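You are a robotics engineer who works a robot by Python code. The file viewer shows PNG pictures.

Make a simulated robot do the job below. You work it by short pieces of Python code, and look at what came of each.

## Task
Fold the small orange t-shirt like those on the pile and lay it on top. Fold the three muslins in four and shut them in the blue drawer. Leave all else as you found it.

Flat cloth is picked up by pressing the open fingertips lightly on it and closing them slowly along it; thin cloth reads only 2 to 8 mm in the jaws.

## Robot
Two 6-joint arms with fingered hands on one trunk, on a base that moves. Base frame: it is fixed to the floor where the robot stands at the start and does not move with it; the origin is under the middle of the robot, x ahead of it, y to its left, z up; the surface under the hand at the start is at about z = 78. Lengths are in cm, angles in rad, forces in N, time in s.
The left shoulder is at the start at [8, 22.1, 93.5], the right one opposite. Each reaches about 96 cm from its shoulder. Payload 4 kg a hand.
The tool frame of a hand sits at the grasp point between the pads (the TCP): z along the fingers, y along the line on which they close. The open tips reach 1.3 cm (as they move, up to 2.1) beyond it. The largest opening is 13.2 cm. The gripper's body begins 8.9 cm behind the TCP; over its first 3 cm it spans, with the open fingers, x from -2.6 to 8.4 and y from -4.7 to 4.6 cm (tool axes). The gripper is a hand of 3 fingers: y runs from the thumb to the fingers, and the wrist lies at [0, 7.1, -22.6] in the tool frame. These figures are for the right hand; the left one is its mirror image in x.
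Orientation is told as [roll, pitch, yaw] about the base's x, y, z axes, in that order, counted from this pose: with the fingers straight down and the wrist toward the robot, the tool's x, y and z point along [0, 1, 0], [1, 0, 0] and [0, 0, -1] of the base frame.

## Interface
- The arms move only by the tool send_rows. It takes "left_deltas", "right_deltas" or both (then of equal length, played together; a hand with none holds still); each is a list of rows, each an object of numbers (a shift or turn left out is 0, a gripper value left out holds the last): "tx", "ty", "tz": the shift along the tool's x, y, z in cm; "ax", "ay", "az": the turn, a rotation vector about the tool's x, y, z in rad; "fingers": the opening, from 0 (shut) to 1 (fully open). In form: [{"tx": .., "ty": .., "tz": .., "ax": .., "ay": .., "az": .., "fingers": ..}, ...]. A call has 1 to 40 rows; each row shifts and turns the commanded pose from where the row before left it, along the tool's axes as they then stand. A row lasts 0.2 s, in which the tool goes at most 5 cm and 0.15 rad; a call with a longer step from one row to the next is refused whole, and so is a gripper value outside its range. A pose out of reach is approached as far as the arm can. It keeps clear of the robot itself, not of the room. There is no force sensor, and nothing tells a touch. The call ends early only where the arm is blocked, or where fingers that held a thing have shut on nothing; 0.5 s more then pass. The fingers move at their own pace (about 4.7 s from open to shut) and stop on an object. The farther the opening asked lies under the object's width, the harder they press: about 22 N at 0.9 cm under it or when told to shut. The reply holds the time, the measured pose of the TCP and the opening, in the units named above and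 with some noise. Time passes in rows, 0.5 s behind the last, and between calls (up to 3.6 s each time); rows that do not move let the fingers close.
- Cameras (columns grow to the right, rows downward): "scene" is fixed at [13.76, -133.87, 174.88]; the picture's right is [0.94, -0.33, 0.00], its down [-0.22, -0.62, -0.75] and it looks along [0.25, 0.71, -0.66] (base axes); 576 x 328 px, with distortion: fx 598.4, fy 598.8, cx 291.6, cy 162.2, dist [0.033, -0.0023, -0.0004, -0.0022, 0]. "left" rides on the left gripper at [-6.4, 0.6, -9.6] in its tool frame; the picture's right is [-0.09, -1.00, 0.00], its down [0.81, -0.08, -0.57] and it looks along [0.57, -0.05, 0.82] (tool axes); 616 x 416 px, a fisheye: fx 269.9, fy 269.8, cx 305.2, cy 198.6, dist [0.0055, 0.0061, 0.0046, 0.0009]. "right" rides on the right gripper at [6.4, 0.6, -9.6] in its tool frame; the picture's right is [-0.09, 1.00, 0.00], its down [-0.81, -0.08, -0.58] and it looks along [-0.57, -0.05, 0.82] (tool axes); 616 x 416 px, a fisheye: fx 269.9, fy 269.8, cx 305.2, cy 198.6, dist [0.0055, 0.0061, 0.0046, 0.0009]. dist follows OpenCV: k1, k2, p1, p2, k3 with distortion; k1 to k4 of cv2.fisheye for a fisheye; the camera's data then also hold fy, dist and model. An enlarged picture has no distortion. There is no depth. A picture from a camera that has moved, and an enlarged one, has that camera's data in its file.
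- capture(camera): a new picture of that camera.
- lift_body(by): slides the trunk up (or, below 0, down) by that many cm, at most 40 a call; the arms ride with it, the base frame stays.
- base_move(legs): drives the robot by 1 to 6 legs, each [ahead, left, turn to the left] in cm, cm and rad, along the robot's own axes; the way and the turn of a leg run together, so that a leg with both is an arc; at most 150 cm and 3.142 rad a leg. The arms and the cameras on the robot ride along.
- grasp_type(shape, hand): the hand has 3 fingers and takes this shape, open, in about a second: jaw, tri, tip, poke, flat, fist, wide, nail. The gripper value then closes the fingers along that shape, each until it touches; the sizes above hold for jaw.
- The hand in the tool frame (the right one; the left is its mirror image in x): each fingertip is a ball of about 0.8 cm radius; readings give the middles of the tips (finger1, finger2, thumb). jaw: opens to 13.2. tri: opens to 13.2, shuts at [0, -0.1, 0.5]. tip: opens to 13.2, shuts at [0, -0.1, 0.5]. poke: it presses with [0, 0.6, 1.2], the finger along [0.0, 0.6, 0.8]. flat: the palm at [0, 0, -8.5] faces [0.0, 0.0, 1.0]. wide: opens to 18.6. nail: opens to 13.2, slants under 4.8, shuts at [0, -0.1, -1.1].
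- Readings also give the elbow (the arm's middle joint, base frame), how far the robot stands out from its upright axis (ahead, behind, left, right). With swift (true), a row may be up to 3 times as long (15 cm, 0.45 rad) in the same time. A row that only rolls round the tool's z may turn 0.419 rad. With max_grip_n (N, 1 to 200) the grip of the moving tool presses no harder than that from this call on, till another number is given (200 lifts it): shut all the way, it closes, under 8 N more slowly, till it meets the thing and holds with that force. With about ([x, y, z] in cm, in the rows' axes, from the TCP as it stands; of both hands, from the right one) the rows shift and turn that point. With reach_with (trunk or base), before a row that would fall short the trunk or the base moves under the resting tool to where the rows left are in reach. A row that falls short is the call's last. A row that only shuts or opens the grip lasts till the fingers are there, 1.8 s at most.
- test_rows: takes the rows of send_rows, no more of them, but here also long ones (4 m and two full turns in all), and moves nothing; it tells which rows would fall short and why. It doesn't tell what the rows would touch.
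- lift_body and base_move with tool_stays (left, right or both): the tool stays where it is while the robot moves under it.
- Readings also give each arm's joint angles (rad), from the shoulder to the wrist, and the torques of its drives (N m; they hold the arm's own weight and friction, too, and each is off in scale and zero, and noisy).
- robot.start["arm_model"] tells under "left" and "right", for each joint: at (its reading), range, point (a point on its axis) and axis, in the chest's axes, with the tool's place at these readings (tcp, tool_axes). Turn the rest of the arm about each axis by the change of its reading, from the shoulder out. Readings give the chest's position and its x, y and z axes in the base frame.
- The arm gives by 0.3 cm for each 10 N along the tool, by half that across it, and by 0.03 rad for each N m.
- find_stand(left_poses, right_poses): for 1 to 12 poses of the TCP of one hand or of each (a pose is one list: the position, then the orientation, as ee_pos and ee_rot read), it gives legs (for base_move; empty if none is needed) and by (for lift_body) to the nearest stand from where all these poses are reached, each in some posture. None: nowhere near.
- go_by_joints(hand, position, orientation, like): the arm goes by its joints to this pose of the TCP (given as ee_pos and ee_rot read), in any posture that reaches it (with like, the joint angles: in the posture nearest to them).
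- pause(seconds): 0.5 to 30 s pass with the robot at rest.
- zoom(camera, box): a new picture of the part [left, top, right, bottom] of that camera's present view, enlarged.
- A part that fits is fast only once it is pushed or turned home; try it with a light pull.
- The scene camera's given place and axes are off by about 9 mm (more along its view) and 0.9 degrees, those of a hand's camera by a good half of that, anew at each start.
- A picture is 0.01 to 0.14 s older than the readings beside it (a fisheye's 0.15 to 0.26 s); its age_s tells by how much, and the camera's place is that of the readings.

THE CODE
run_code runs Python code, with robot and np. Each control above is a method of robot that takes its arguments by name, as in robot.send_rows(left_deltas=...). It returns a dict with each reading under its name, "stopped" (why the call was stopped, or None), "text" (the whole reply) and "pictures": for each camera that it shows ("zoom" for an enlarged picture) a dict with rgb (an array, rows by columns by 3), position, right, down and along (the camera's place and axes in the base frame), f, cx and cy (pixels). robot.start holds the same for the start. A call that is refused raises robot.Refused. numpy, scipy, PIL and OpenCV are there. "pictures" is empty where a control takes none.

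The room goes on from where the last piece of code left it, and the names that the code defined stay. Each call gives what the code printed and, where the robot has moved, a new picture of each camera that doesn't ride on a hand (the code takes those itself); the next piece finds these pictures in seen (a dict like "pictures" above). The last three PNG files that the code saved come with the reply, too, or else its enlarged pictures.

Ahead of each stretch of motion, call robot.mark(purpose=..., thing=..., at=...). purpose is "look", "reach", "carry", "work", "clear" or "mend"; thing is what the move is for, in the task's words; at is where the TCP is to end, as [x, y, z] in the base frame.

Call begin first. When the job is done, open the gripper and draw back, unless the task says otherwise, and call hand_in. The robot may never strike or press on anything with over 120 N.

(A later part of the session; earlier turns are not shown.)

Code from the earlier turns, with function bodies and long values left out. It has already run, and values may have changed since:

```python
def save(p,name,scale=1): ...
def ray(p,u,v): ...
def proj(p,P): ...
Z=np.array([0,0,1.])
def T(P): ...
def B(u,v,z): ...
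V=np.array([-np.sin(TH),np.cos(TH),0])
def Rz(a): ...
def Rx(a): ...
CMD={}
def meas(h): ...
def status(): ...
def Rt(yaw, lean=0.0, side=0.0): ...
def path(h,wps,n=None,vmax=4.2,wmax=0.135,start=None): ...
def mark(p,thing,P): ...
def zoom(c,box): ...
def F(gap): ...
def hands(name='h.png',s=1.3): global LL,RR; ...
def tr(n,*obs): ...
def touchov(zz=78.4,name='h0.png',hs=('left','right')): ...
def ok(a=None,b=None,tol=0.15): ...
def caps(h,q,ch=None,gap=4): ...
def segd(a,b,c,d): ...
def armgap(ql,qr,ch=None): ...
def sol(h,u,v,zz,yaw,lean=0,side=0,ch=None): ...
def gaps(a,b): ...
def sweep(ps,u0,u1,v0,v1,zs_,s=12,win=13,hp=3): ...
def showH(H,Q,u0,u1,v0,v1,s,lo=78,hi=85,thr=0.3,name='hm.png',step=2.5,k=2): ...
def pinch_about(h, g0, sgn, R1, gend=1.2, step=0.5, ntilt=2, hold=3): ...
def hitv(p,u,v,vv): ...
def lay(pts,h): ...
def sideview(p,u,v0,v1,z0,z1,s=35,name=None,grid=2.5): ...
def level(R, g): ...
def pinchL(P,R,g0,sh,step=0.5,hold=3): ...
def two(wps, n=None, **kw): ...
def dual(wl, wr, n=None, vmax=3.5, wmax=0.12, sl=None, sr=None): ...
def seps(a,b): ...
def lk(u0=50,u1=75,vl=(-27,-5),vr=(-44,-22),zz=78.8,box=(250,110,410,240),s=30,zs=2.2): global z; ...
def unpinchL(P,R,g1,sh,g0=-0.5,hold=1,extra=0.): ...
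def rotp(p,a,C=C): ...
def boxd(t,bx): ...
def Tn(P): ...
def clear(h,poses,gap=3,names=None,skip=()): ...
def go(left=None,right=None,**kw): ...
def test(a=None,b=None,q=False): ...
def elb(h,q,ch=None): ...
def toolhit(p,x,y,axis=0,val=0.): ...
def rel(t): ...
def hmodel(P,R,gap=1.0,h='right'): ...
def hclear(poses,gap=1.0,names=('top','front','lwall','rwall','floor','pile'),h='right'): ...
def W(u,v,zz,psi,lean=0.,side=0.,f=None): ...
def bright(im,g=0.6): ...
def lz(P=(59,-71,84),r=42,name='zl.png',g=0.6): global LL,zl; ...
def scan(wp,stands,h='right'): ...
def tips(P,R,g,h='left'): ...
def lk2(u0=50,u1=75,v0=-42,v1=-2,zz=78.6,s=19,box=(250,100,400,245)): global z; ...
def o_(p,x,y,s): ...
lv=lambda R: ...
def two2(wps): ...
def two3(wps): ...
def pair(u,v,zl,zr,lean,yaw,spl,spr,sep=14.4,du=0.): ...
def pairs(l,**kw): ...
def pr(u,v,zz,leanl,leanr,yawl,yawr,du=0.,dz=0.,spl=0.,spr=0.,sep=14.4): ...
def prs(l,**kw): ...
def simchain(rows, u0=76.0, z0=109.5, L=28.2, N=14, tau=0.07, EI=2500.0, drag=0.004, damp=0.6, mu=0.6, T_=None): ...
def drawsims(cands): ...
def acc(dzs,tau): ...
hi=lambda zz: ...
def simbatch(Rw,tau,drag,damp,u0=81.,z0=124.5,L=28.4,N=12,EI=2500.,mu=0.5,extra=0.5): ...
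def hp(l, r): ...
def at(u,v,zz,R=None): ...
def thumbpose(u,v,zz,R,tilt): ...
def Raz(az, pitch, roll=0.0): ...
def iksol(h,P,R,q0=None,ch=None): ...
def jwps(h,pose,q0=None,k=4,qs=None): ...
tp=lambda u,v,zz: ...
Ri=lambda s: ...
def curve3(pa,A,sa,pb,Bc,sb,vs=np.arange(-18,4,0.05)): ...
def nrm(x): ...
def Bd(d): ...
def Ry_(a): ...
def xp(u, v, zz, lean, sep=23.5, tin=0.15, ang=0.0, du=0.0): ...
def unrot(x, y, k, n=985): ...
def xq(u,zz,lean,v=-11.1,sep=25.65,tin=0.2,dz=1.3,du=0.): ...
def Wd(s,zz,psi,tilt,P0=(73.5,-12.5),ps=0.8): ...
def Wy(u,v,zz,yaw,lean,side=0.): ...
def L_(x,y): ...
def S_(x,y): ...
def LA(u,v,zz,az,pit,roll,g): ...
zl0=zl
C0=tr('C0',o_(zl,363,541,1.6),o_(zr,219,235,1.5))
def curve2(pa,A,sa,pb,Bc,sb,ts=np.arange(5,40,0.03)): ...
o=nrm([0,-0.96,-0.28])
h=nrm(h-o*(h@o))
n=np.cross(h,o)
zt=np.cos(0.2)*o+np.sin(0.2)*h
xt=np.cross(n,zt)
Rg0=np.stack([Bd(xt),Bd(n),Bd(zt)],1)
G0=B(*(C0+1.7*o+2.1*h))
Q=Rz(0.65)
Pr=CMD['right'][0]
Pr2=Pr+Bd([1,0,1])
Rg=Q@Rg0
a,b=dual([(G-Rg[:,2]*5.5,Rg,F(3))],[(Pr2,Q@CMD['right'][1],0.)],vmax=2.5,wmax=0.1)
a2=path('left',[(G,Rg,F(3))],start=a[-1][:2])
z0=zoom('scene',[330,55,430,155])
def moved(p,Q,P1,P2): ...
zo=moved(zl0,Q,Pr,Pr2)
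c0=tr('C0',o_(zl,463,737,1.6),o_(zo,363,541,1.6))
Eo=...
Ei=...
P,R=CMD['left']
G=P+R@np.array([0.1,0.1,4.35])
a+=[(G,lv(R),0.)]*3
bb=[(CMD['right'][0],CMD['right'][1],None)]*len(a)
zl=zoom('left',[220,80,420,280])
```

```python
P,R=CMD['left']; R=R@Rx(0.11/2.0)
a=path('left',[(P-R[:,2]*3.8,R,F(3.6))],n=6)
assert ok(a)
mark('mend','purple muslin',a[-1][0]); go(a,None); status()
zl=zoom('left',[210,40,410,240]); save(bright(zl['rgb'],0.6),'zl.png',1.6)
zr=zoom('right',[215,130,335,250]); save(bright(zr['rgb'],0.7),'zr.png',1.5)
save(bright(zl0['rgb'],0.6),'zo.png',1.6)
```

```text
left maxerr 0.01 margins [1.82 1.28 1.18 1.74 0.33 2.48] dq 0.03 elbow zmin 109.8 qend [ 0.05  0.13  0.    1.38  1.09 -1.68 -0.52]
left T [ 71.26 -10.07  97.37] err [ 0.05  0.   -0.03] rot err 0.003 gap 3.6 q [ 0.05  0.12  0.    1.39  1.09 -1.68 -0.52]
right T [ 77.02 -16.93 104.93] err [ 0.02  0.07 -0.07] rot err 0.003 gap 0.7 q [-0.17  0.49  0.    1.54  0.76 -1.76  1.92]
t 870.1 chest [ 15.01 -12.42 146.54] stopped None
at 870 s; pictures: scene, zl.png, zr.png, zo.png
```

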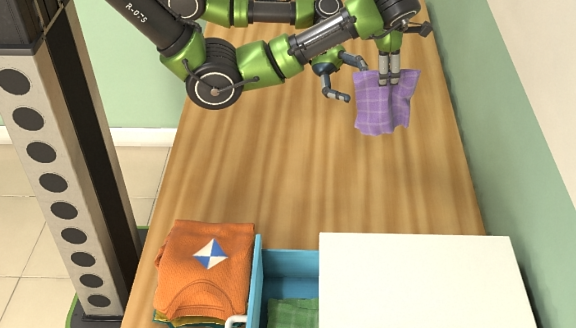

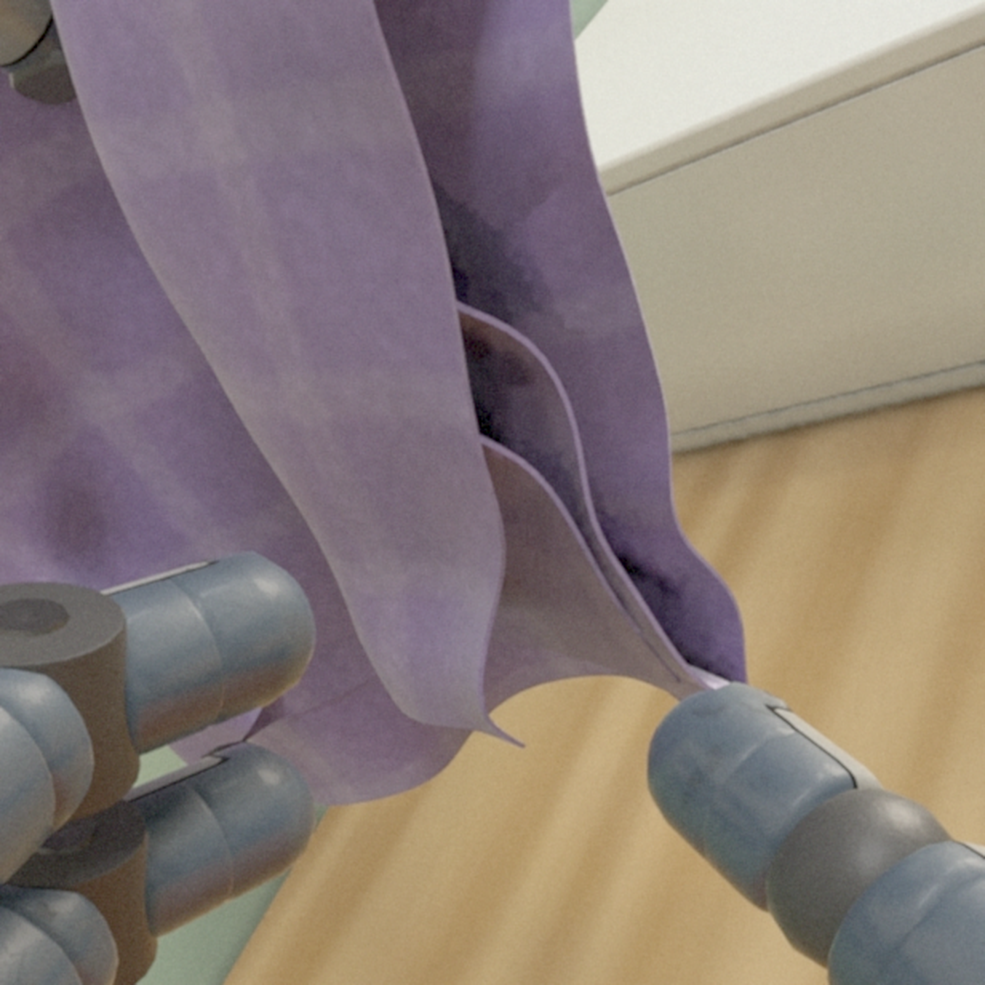

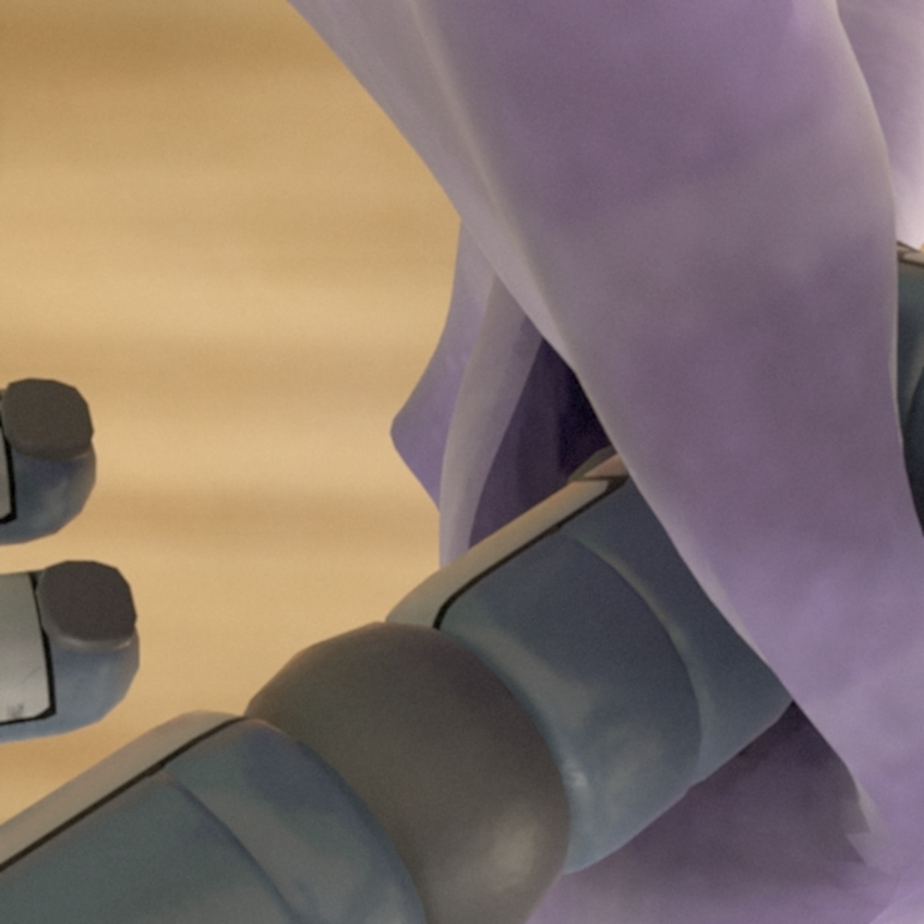

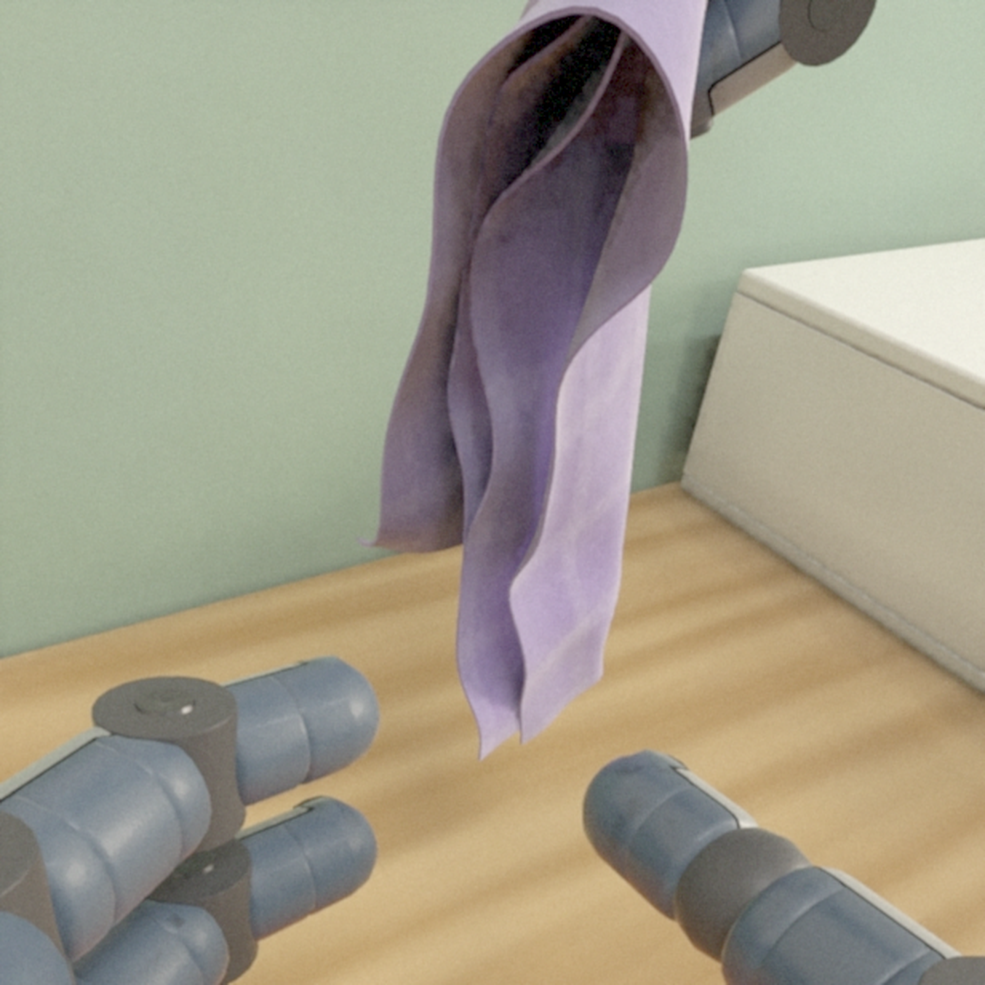

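```python
P,R=meas('left')
def at_z(p,x,y,s,zt_):
    r=R.T@ray(p,(x+.5)/s-.5,(y+.5)/s-.5); o=R.T@(np.array(p['position'])-P); return o+r*(zt_-o[2])/r[2]
for q in [(523,745),(488,700),(497,620),(503,560),(480,430)]: print(q,np.round(at_z(zl,*q,1.6,2.8),2))
Eg=P+R@at_z(zl,500,590,1.6,2.8); Rg=CMD['left'][1]@Rx(-0.62)
G=Eg+Rg[:,2]*1.35+Rg[:,1]*0.5
a=path('left',[(G-Rg[:,2]*3.3,Rg,F(2.6))],vmax=1.5,wmax=0.11)
bb=[(CMD['right'][0],CMD['right'][1],None)]*len(a); print(len(a),gaps(a,bb),T(G))
assert ok(a) and test(a)
mark('mend','purple muslin',G); go(a,None); status()
zl1=zl; zl=zoom('left',[210,60,410,260]); save(bright(zl['rgb'],0.6),'zl.png',1.6)
print(proj(zl,[Eg,G])*1.6)
```

```text
(523, 745) [ 1.61 -0.79  2.8 ]
(488, 700) [ 0.96 -0.27  2.8 ]
(497, 620) [-0.18 -0.28  2.8 ]
(503, 560) [-0.97 -0.27  2.8 ]
(480, 430) [-2.48  0.13  2.8 ]
8 (5.6, 6, 8) [ 73.52 -13.03  97.93]
left maxerr 0.01 margins [1.72 1.04 1.13 1.29 0.35 2.19] dq 0.13 elbow zmin 108.8 qend [-0.15 -0.11  0.    1.4   1.57 -0.94 -0.81]
left T [ 70.79 -11.36  97.12] err [ 0.06  0.07 -0.06] rot err 0.005 gap 2.57 q [-0.14 -0.11  0.    1.4   1.58 -0.94 -0.82]
right T [ 77.02 -16.93 104.93] err [ 0.02  0.07 -0.07] rot err 0.003 gap 0.7 q [-0.17  0.49  0.    1.54  0.76 -1.76  1.92]
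t 872.1 chest [ 14.96 -12.44 146.54] stopped None
[[522.766 556.916]
 [477.032 501.556]]
at 872 s; pictures: scene, zl.png
```

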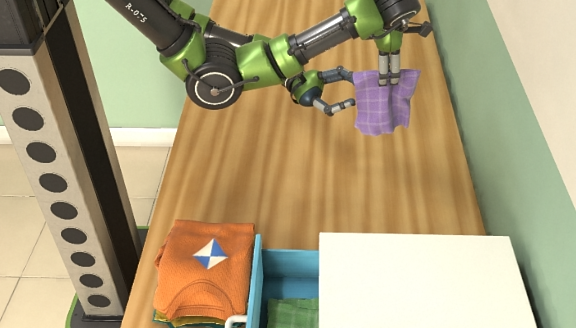

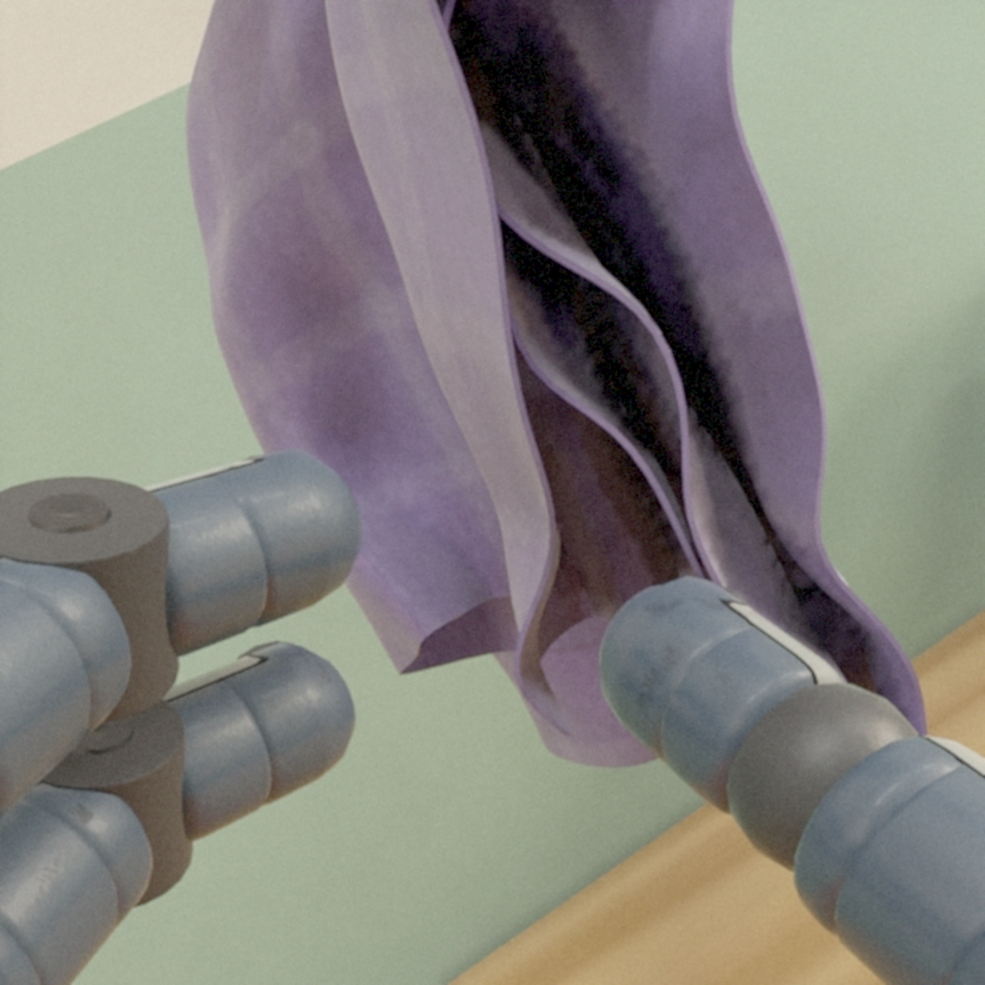

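```python
P,R=meas('left')
Eo=curve2(zl,[(505,260),(520,390),(545,480),(555,530),(540,595),(522,650)],1.6,zl1,[(420,130),(445,240),(460,320),(480,430),(503,540),(497,600),(485,680),(490,715),(523,745)],1.6)
for X in Eo: print('outer',np.round(R.T@(X-P),2))
Ei=curve2(zl,[(545,385),(610,425),(660,495),(695,565)],1.6,zl1,[(480,437),(530,465),(575,530),(620,600),(690,680)],1.6)
for X in Ei: print('inner',np.round(R.T@(X-P),2))
c0=tr('tip',o_(zl,566,735,1.6),o_(zl1,523,745,1.6)); print(np.round(R.T@(B(*c0)-P),2))
```

```text
(505, 260) [ 71.52 -13.8  100.28] [458. 310.] 0.8
(520, 390) [ 71.82 -13.46  99.04] [481. 433.] 0.7
(545, 480) [ 72.16 -13.4   98.  ] [498. 515.] 0.8
(555, 530) [ 72.47 -13.36  97.38] [501. 560.] 0.4
(540, 595) [ 72.8  -12.96  96.71] [493. 624.] 0.4
(522, 650) [ 73.04 -12.51  96.17] [485. 679.] 0.8
outer [-3.18 -0.07  2.52]
outer [-1.9  -0.34  2.32]
outer [-0.88 -0.73  2.35]
outer [-0.22 -0.93  2.44]
outer [ 0.62 -0.85  2.37]
outer [ 1.34 -0.7   2.24]
(545, 385) [ 72.11 -13.87  98.92] [480. 437.] 11.1
(610, 425) [ 72.47 -14.55  98.09] [509. 453.] 0.3
(660, 495) [ 72.28 -14.67  97.11] [559. 507.] 0.4
(695, 565) [ 72.19 -14.66  96.16] [595. 560.] 0.4
inner [-1.83 -0.65  2.74]
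inner [-1.24 -1.51  3.18]
inner [-0.55 -2.17  2.85]
inner [ 0.19 -2.68  2.56]
tip [ 73.22 -12.56  94.83] [0. 0.]
[ 2.5  -1.38  2.11]
at 872 s; pictures: none, as the robot has not moved
```

```python
P,R=CMD['left']; G=P+R@np.array([0.3,-0.1,3.9])
a=[(P+R@np.array([0.15,-0.1,0.4]),R,F(1.9))]; a+=path('left',[(G,R,F(1.9))],vmax=1.3,start=a[-1][:2]); a+=[(G,lv(R),0.)]*3
bb=[(CMD['right'][0],CMD['right'][1],None)]*len(a); print(gaps(a,bb))
assert ok(a) and test(a)
mark('mend','purple muslin',G); go(a,None); status()
hands('h0.png'); zl=zoom('left',[220,80,420,280]); save(bright(zl['rgb'],0.6),'zl.png',1.5)
```

```text
(3.8, 6, 8)
left maxerr 0.02 margins [1.66 1.05 1.18 1.21 1.07 2.14] dq 0.08 elbow zmin 108.9 qend [-0.21 -0.02  0.    1.3   1.65 -0.84 -0.86]
left T [ 74.2  -13.3   97.72] err [ 0.07 -0.01 -0.05] rot err 0.004 gap 0.0 q [-0.21 -0.02  0.    1.31  1.66 -0.84 -0.87]
right T [ 77.01 -16.94 104.93] err [ 0.01  0.06 -0.07] rot err 0.003 gap 0.7 q [-0.17  0.49  0.    1.54  0.76 -1.76  1.92]
t 874.2 chest [ 14.98 -12.44 146.54] stopped None
at 875 s; pictures: scene, h0.png, zl.png
```

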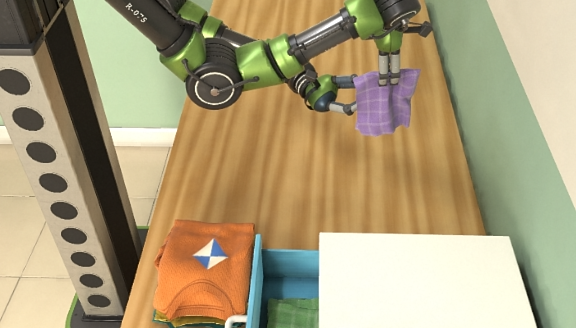

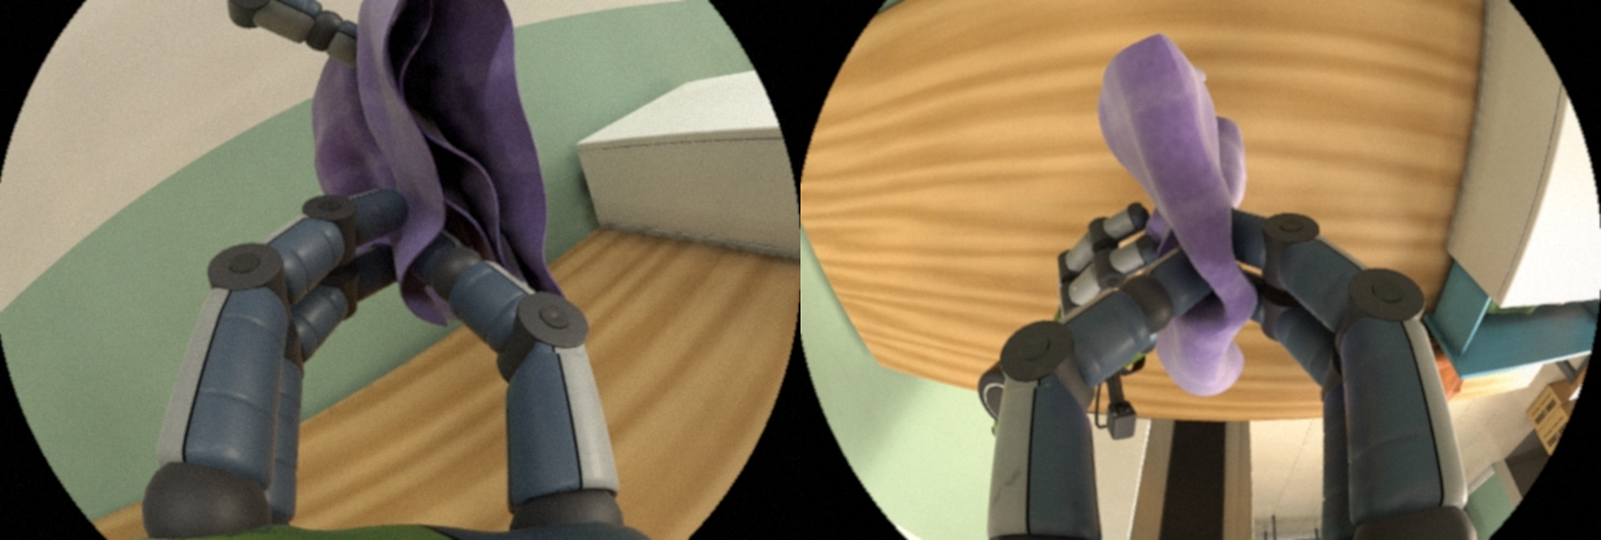

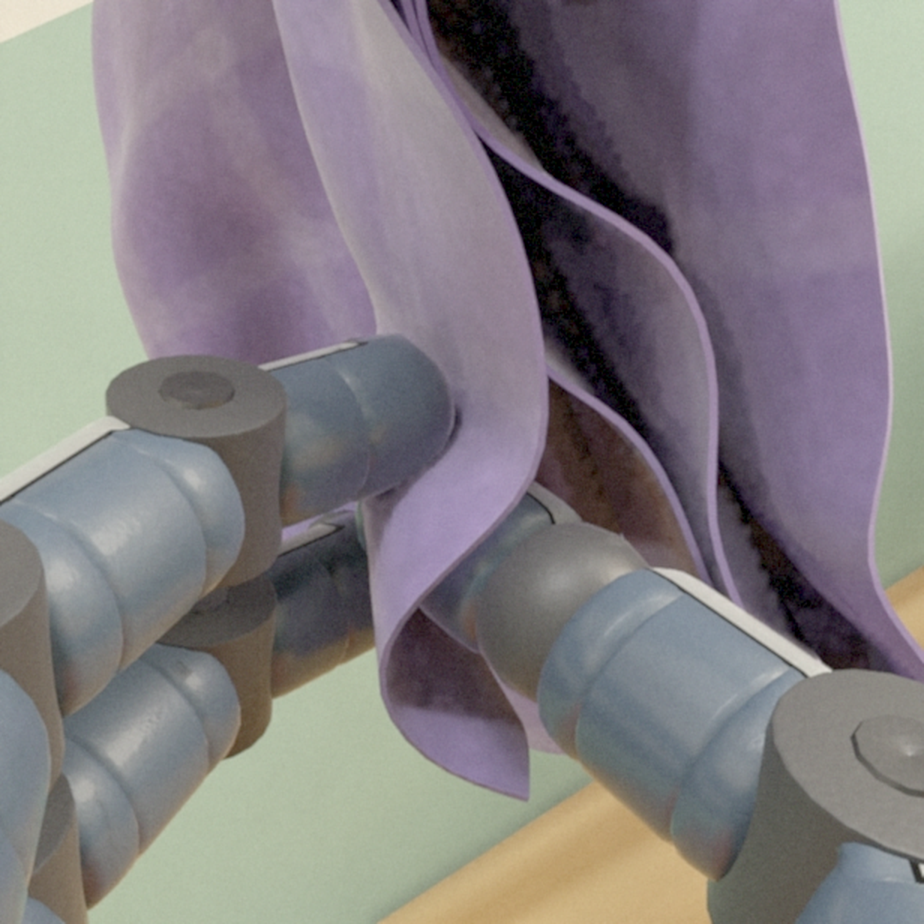

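```python
Pr,Rr=CMD['right']
a=path('left',[(B(74.8,-10.3,100),Raz(-0.4,0.05,0.5),0.),(B(76,-8.3,104),Raz(-0.25,0.25,-0.1),0.)],vmax=2.5,wmax=0.13)
b=[(Pr,Rr,0.)]*(len(a)-1)+[(Pr,Rr,F(4))]
wl=[(B(77,-7.5,106),Raz(-0.25,0.3,-0.35),0.),(B(80,-6,114),Raz(-0.2,0.45,-1.0),0.),(B(82,-6,120),Rt(-1.57,0.95),0.)]
wr=[(Pr+Z*2.5-V*1.5,Rr,F(4)),(B(73,-24,106),Rt(-1.4,0.55,0.25),F(4)),(B(70,-20,98),Raz(0.6,0.15,-1.2),F(4))]
a+=[a[-1]]*4; b+=[b[-1]]*4
a2,b2=dual(wl,wr,sl=a[-1][:2],sr=b[-1][:2],vmax=3,wmax=0.13)
print(len(a),len(a2),seps(a,b),gaps(a+a2,b+b2),ok(a+a2,b+b2),test(a+a2,b+b2),clear('right',b+b2))
```

```text
left maxerr 0.02 margins [1.36 1.04 0.59 1.26 0.31 1.83] dq 0.23 elbow zmin 108.8 qend [-0.51  0.41  0.    1.87 -1.06 -1.69 -1.17]
right maxerr 0.02 margins [1.7  1.02 0.57 1.64 0.18 1.06] dq 0.20 elbow zmin 108.9 qend [ 0.1  -0.13  0.    1.66  1.22 -1.39 -0.16]
16 18 [8.6, 8.6, 8.7, 8.7, 8.7, 8.6, 8.6, 8.6, 8.6, 8.7, 8.8, 8.8, 8.8, 8.8, 8.8, 8.8] (0.4, 6, 7) True True {'pile': (11.2, 33, 2), 'case': (10.6, 33, 2), 'front': (9.9, 33, 2), 'table': (17.5, 33, 3), 'lwall': (12.1, 33, 2), 'rwall': (46.4, 33, 2), 'top': (10.6, 33, 2), 'floor': (19.2, 33, 2)}
at 879 s; pictures: scene
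```

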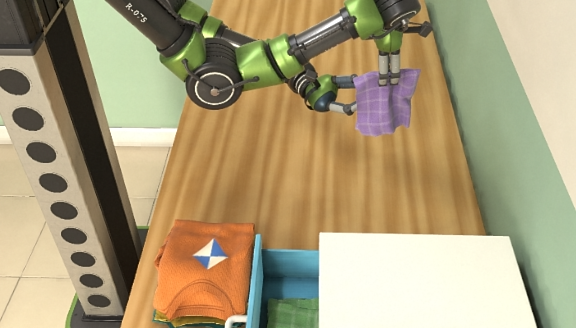

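```python
a=path('left',[(B(72.6,-11.8,99.5),Raz(-0.4,0.05,0.5),0.),(B(71,-10.6,102.5),Raz(-0.25,0.25,-0.05),0.)],vmax=2.5,wmax=0.13)
b=[(Pr,Rr,0.)]*len(a)
b+=[(Pr-V*0.35*(i+1),Rr,F(4)) for i in range(4)]; a+=[a[-1]]*4
wl=[(B(72.5,-7.5,105.5),Raz(-0.25,0.3,-0.3),0.),(B(78,-5.5,113.5),Raz(-0.2,0.45,-1.0),0.),(B(82,-6,120),Rt(-1.57,0.95),0.)]
wr=[(Pr+Z*2-V*4,Rr,F(4)),(B(74,-26,106),Rt(-1.4,0.55,0.25),F(4)),(B(70,-20,98),Raz(0.6,0.15,-1.2),F(4))]
a2,b2=dual(wl,wr,sl=a[-1][:2],sr=b[-1][:2],vmax=3,wmax=0.13)
g=gaps(a+a2,b+b2); print(len(a),len(a2),seps(a,b),g)
assert ok(a+a2,b+b2) and test(a+a2,b+b2) and g[0]>2
mark('mend','purple muslin',a2[-1][0]); go(a+a2,b+b2); status()
hands('h0.png'); z0=zoom('scene',[340,0,480,180]); save(z0,'z0.png',2.6)
```

```text
16 19 [8.6, 8.7, 8.7, 8.7, 8.7, 8.8, 8.8, 8.8, 8.9, 9.0, 9.1, 9.1, 9.4, 9.6, 9.9, 10.2] (2.5, 6, 7)
left maxerr 0.02 margins [1.36 0.99 0.51 1.26 0.31 1.83] dq 0.23 elbow zmin 108.8 qend [-0.51  0.41  0.    1.87 -1.06 -1.69 -1.17]
right maxerr 0.02 margins [1.7  1.02 0.6  1.64 0.16 1.09] dq 0.19 elbow zmin 108.9 qend [ 0.1  -0.13  0.    1.66  1.22 -1.39 -0.16]
left T [ 81.96  -5.94 119.99] err [-0.04  0.06 -0.01] rot err 0.003 gap 0.0 q [-0.51  0.41  0.    1.88 -1.06 -1.69 -1.17]
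right T [ 70.01 -20.02  97.89] err [ 0.01 -0.02 -0.11] rot err 0.003 gap 4.06 q [ 0.1  -0.13  0.    1.66  1.22 -1.39 -0.17]
t 890.5 chest [ 14.92 -12.53 146.54] stopped None
at 891 s; pictures: scene, h0.png, z0.png
```

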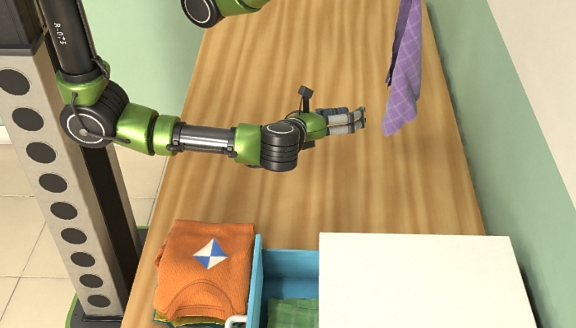

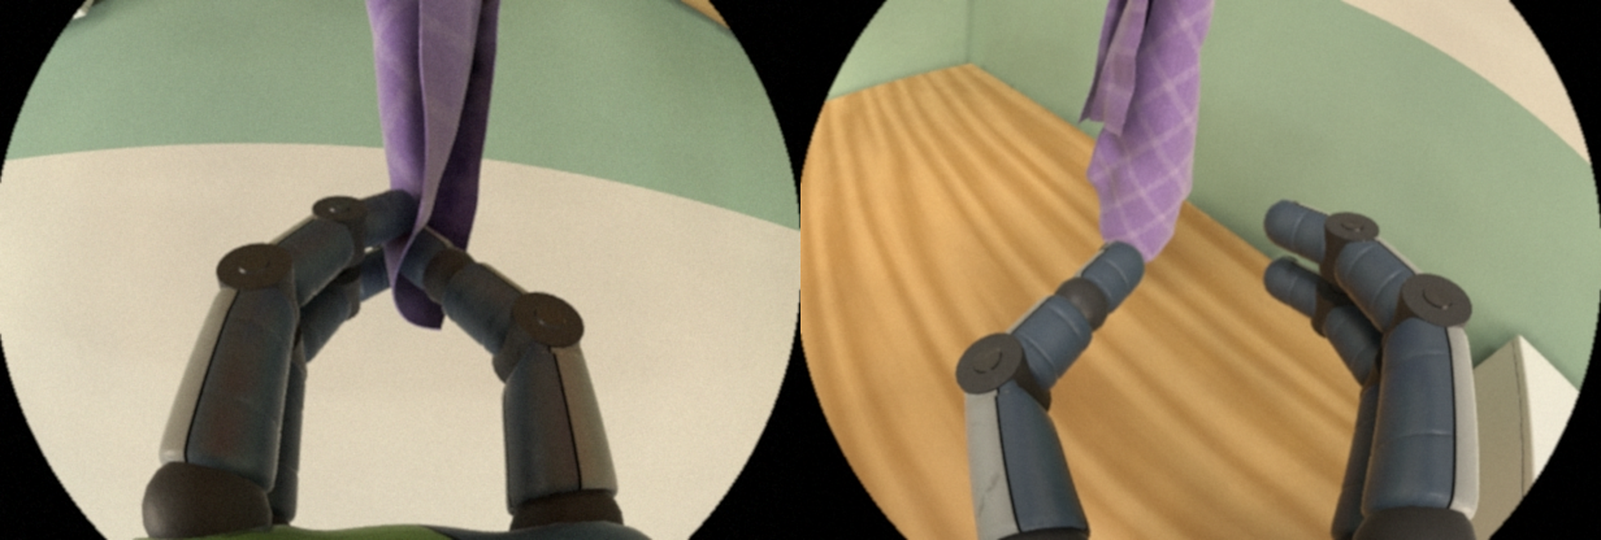

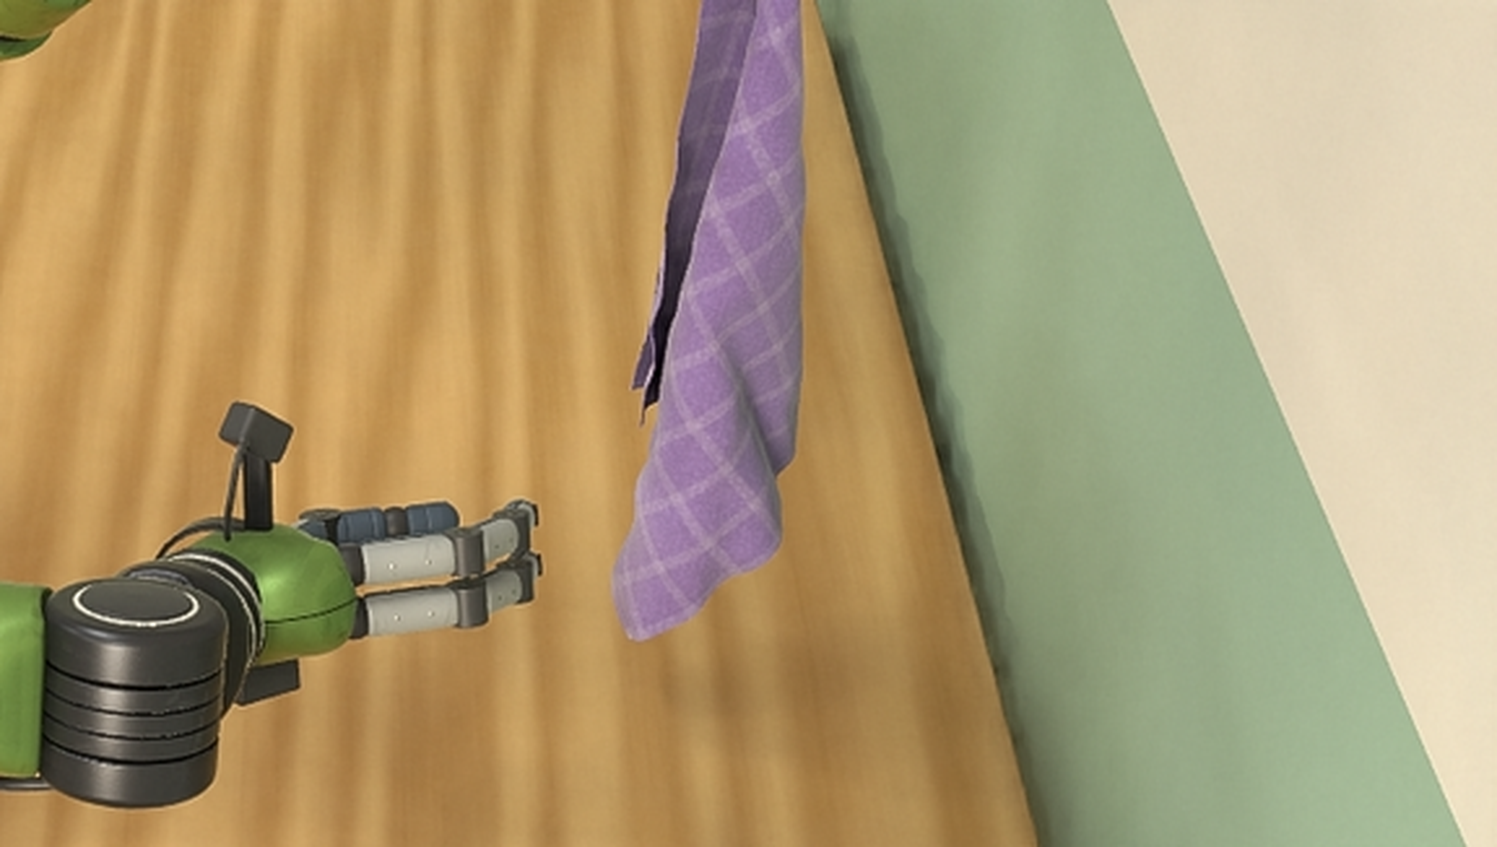

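```python
zr=zoom('right',[185,0,325,140]); save(bright(zr['rgb'],0.7),'zr.png',1.6)
z1=zoom('scene',[370,40,420,110]); save(bright(z1['rgb'],0.7),'z1.png',2.6)
zl=zoom('left',[220,0,440,60]); save(bright(zl['rgb'],0.6),'zl.png',1.4)
```

```text
at 893 s; pictures: zr.png, z1.png, zl.png
```

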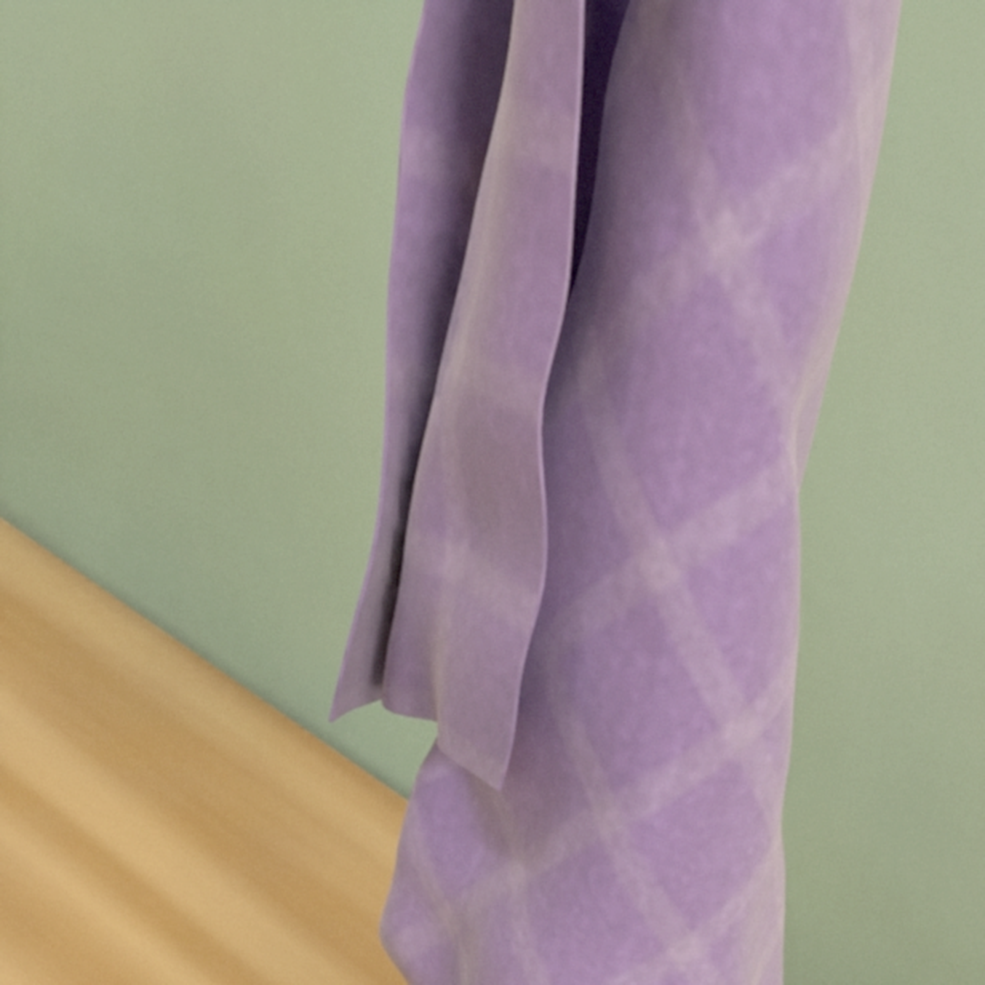

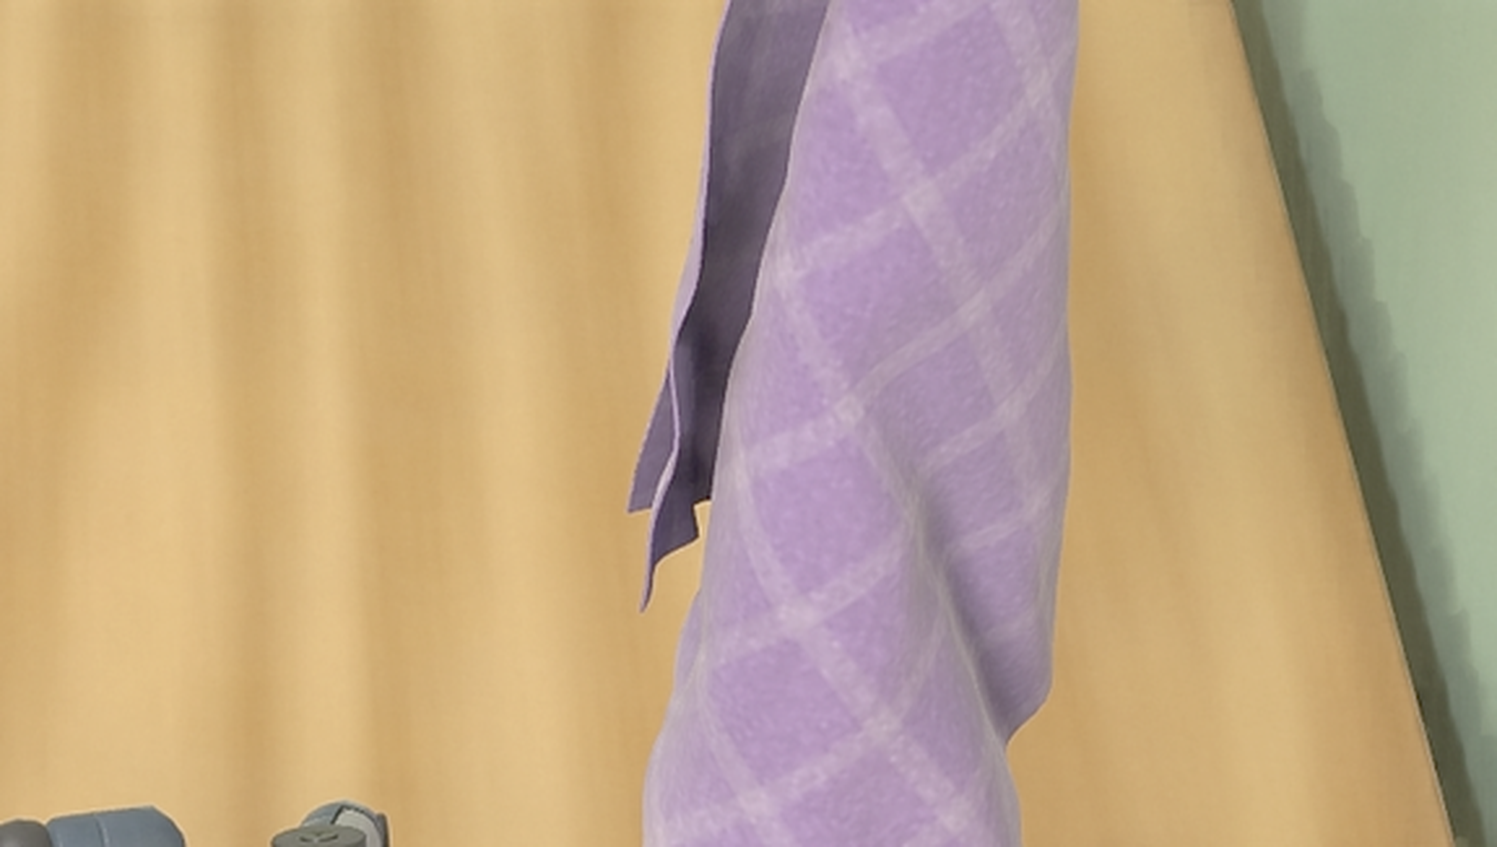

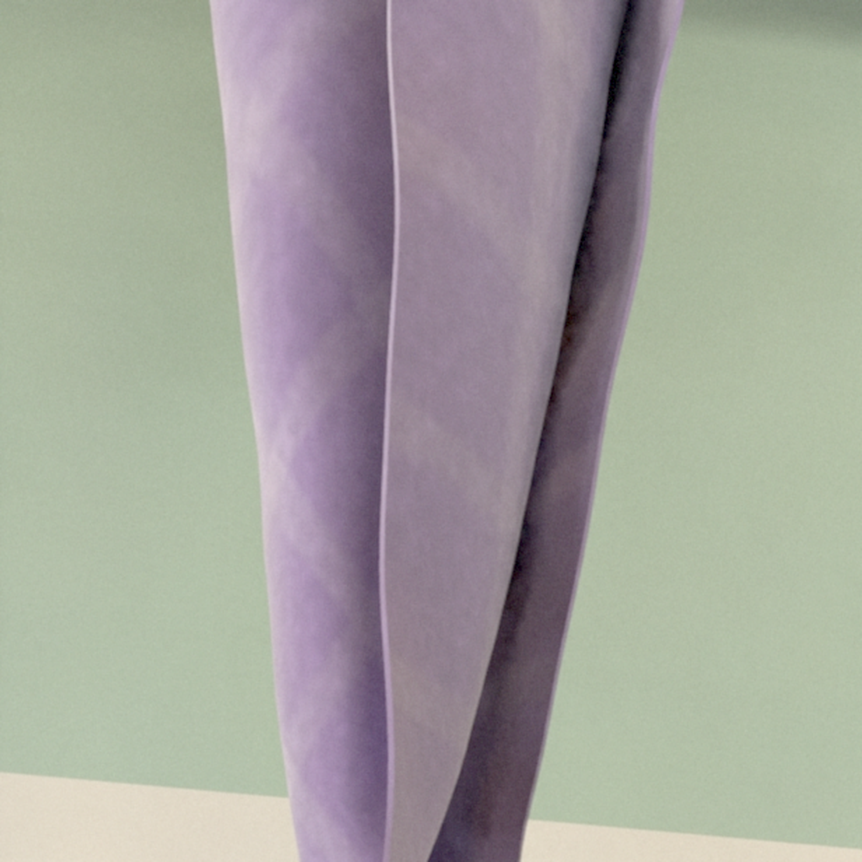

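```python
C1=tr('C1',o_(zr,502,788,1.6),o_(z1,643,611,2.6)); C3=tr('C3',o_(zr,331,721,1.6),o_(z1,629,513,2.6))
Eh=curve2(zr,[(515,700),(535,610),(546,520),(545,400),(568,290)],1.6,z1,[(643,611),(652,560),(655,510),(678,440),(672,370),(700,280),(712,150)],2.6)
Eo=curve2(zr,[(470,767),(438,745),(400,713)],1.6,z1,[(643,611),(655,570),(697,540),(694,505),(712,498)],2.6)
tr('x1',o_(zr,655,560,1.6),o_(z1,845,412,2.6)); tr('x1b',o_(zr,655,560,1.6),o_(z1,785,275,2.6)); tr('x2',o_(zr,600,830,1.6),o_(z1,800,620,2.6)); tr('x3',o_(zr,725,245,1.6),o_(z1,785,275,2.6));tr('x4',o_(zr,520,865,1.6),o_(z1,700,660,2.6))
```

```text
C1 [78.64 -7.2  94.77] [0.1 0.1]
C3 [78.89 -2.38 93.7 ] [0.09 0.09]
(515, 700) [78.66 -7.3  96.29] [652. 554.] 0.6
(535, 610) [78.68 -7.48 97.84] [661. 491.] 0.6
(546, 520) [78.86 -7.32 99.11] [677. 429.] 0.7
(545, 400) [ 78.73  -7.14 100.69] [677. 353.] 0.7
(568, 290) [ 78.96  -7.11 102.05] [697. 289.] 0.7
(470, 767) [78.83 -6.25 94.56] [647. 596.] 0.2
(438, 745) [79.09 -5.14 94.4 ] [656. 569.] 0.2
(400, 713) [80.13 -2.94 93.84] [696. 528.] 0.3
x1 [82.18 -6.58 98.49] [0.44 0.44]
x1b [81.03 -6.64 99.96] [1.77 1.77]
x2 [81.73 -6.74 93.62] [0.62 0.62]
x3 [ 80.34  -8.54 103.18] [0.08 0.08]
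x4 [79.93 -6.55 92.87] [0.34 0.34]
at 893 s; pictures: none, as the robot has not moved
```

```python
Pl,Rl3=CMD['left']; Plm=meas('left')[0]; Q=Rz(-0.5); Pl2=Pl+Bd([0,-2,3])
X_=lambda t: Pl2+Q@(B(*t)-Pl)
Rg=Raz(0.6,-0.15,-1.57); g0=4.0
def tcp_f(Fc,R,g): return Fc-R@np.array([0,g/2+0.8,0.5])
pre=tcp_f(X_((78.9,-10.3,96.8)),Rg,g0)
a,b=dual([(Pl2,Q@Rl3,0.)],[(pre,Rg,F(g0))],vmax=2.2,wmax=0.09); print(len(a),gaps(a,b),T(pre))
assert ok(a,b) and test(a,b)
mark('mend','purple muslin',pre); go(a,b); status()
hands('h0.png'); zr0=zr; zr=zoom('right',[230,60,430,260]); save(bright(zr['rgb'],0.7),'zr.png',1.6)
z1=zoom('scene',[362,40,412,110]); save(bright(z1['rgb'],0.7),'z1.png',2.6)
print(proj(zr,[X_(C1),X_(C3)])*1.6)
```

```text
8 (19.0, 4, 4) [75.23 -8.26 99.72]
left maxerr 0.01 margins [1.37 1.52 0.52 1.82 0.34 1.42] dq 0.09 elbow zmin 113.0 qend [-0.36  0.37  0.    2.05 -0.59 -1.44 -1.58]
right maxerr 0.01 margins [1.66 1.03 0.92 1.03 0.63 2.54] dq 0.11 elbow zmin 108.9 qend [-0.2   0.09  0.    1.2   1.83 -1.16 -0.46]
left T [ 81.9   -7.83 123.03] err [-0.1   0.17  0.03] rot err 0.009 gap 0.0 q [-0.36  0.36  0.    2.06 -0.59 -1.44 -1.57]
right T [75.16 -8.24 99.61] err [-0.07  0.01 -0.11] rot err 0.004 gap 4.06 q [-0.2   0.09  0.    1.2   1.84 -1.16 -0.47]
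t 895.5 chest [ 14.94 -12.49 146.54] stopped None
[[474.817 728.145]
 [342.512 671.573]]
at 897 s; pictures: scene, h0.png, zr.png, z1.png
```

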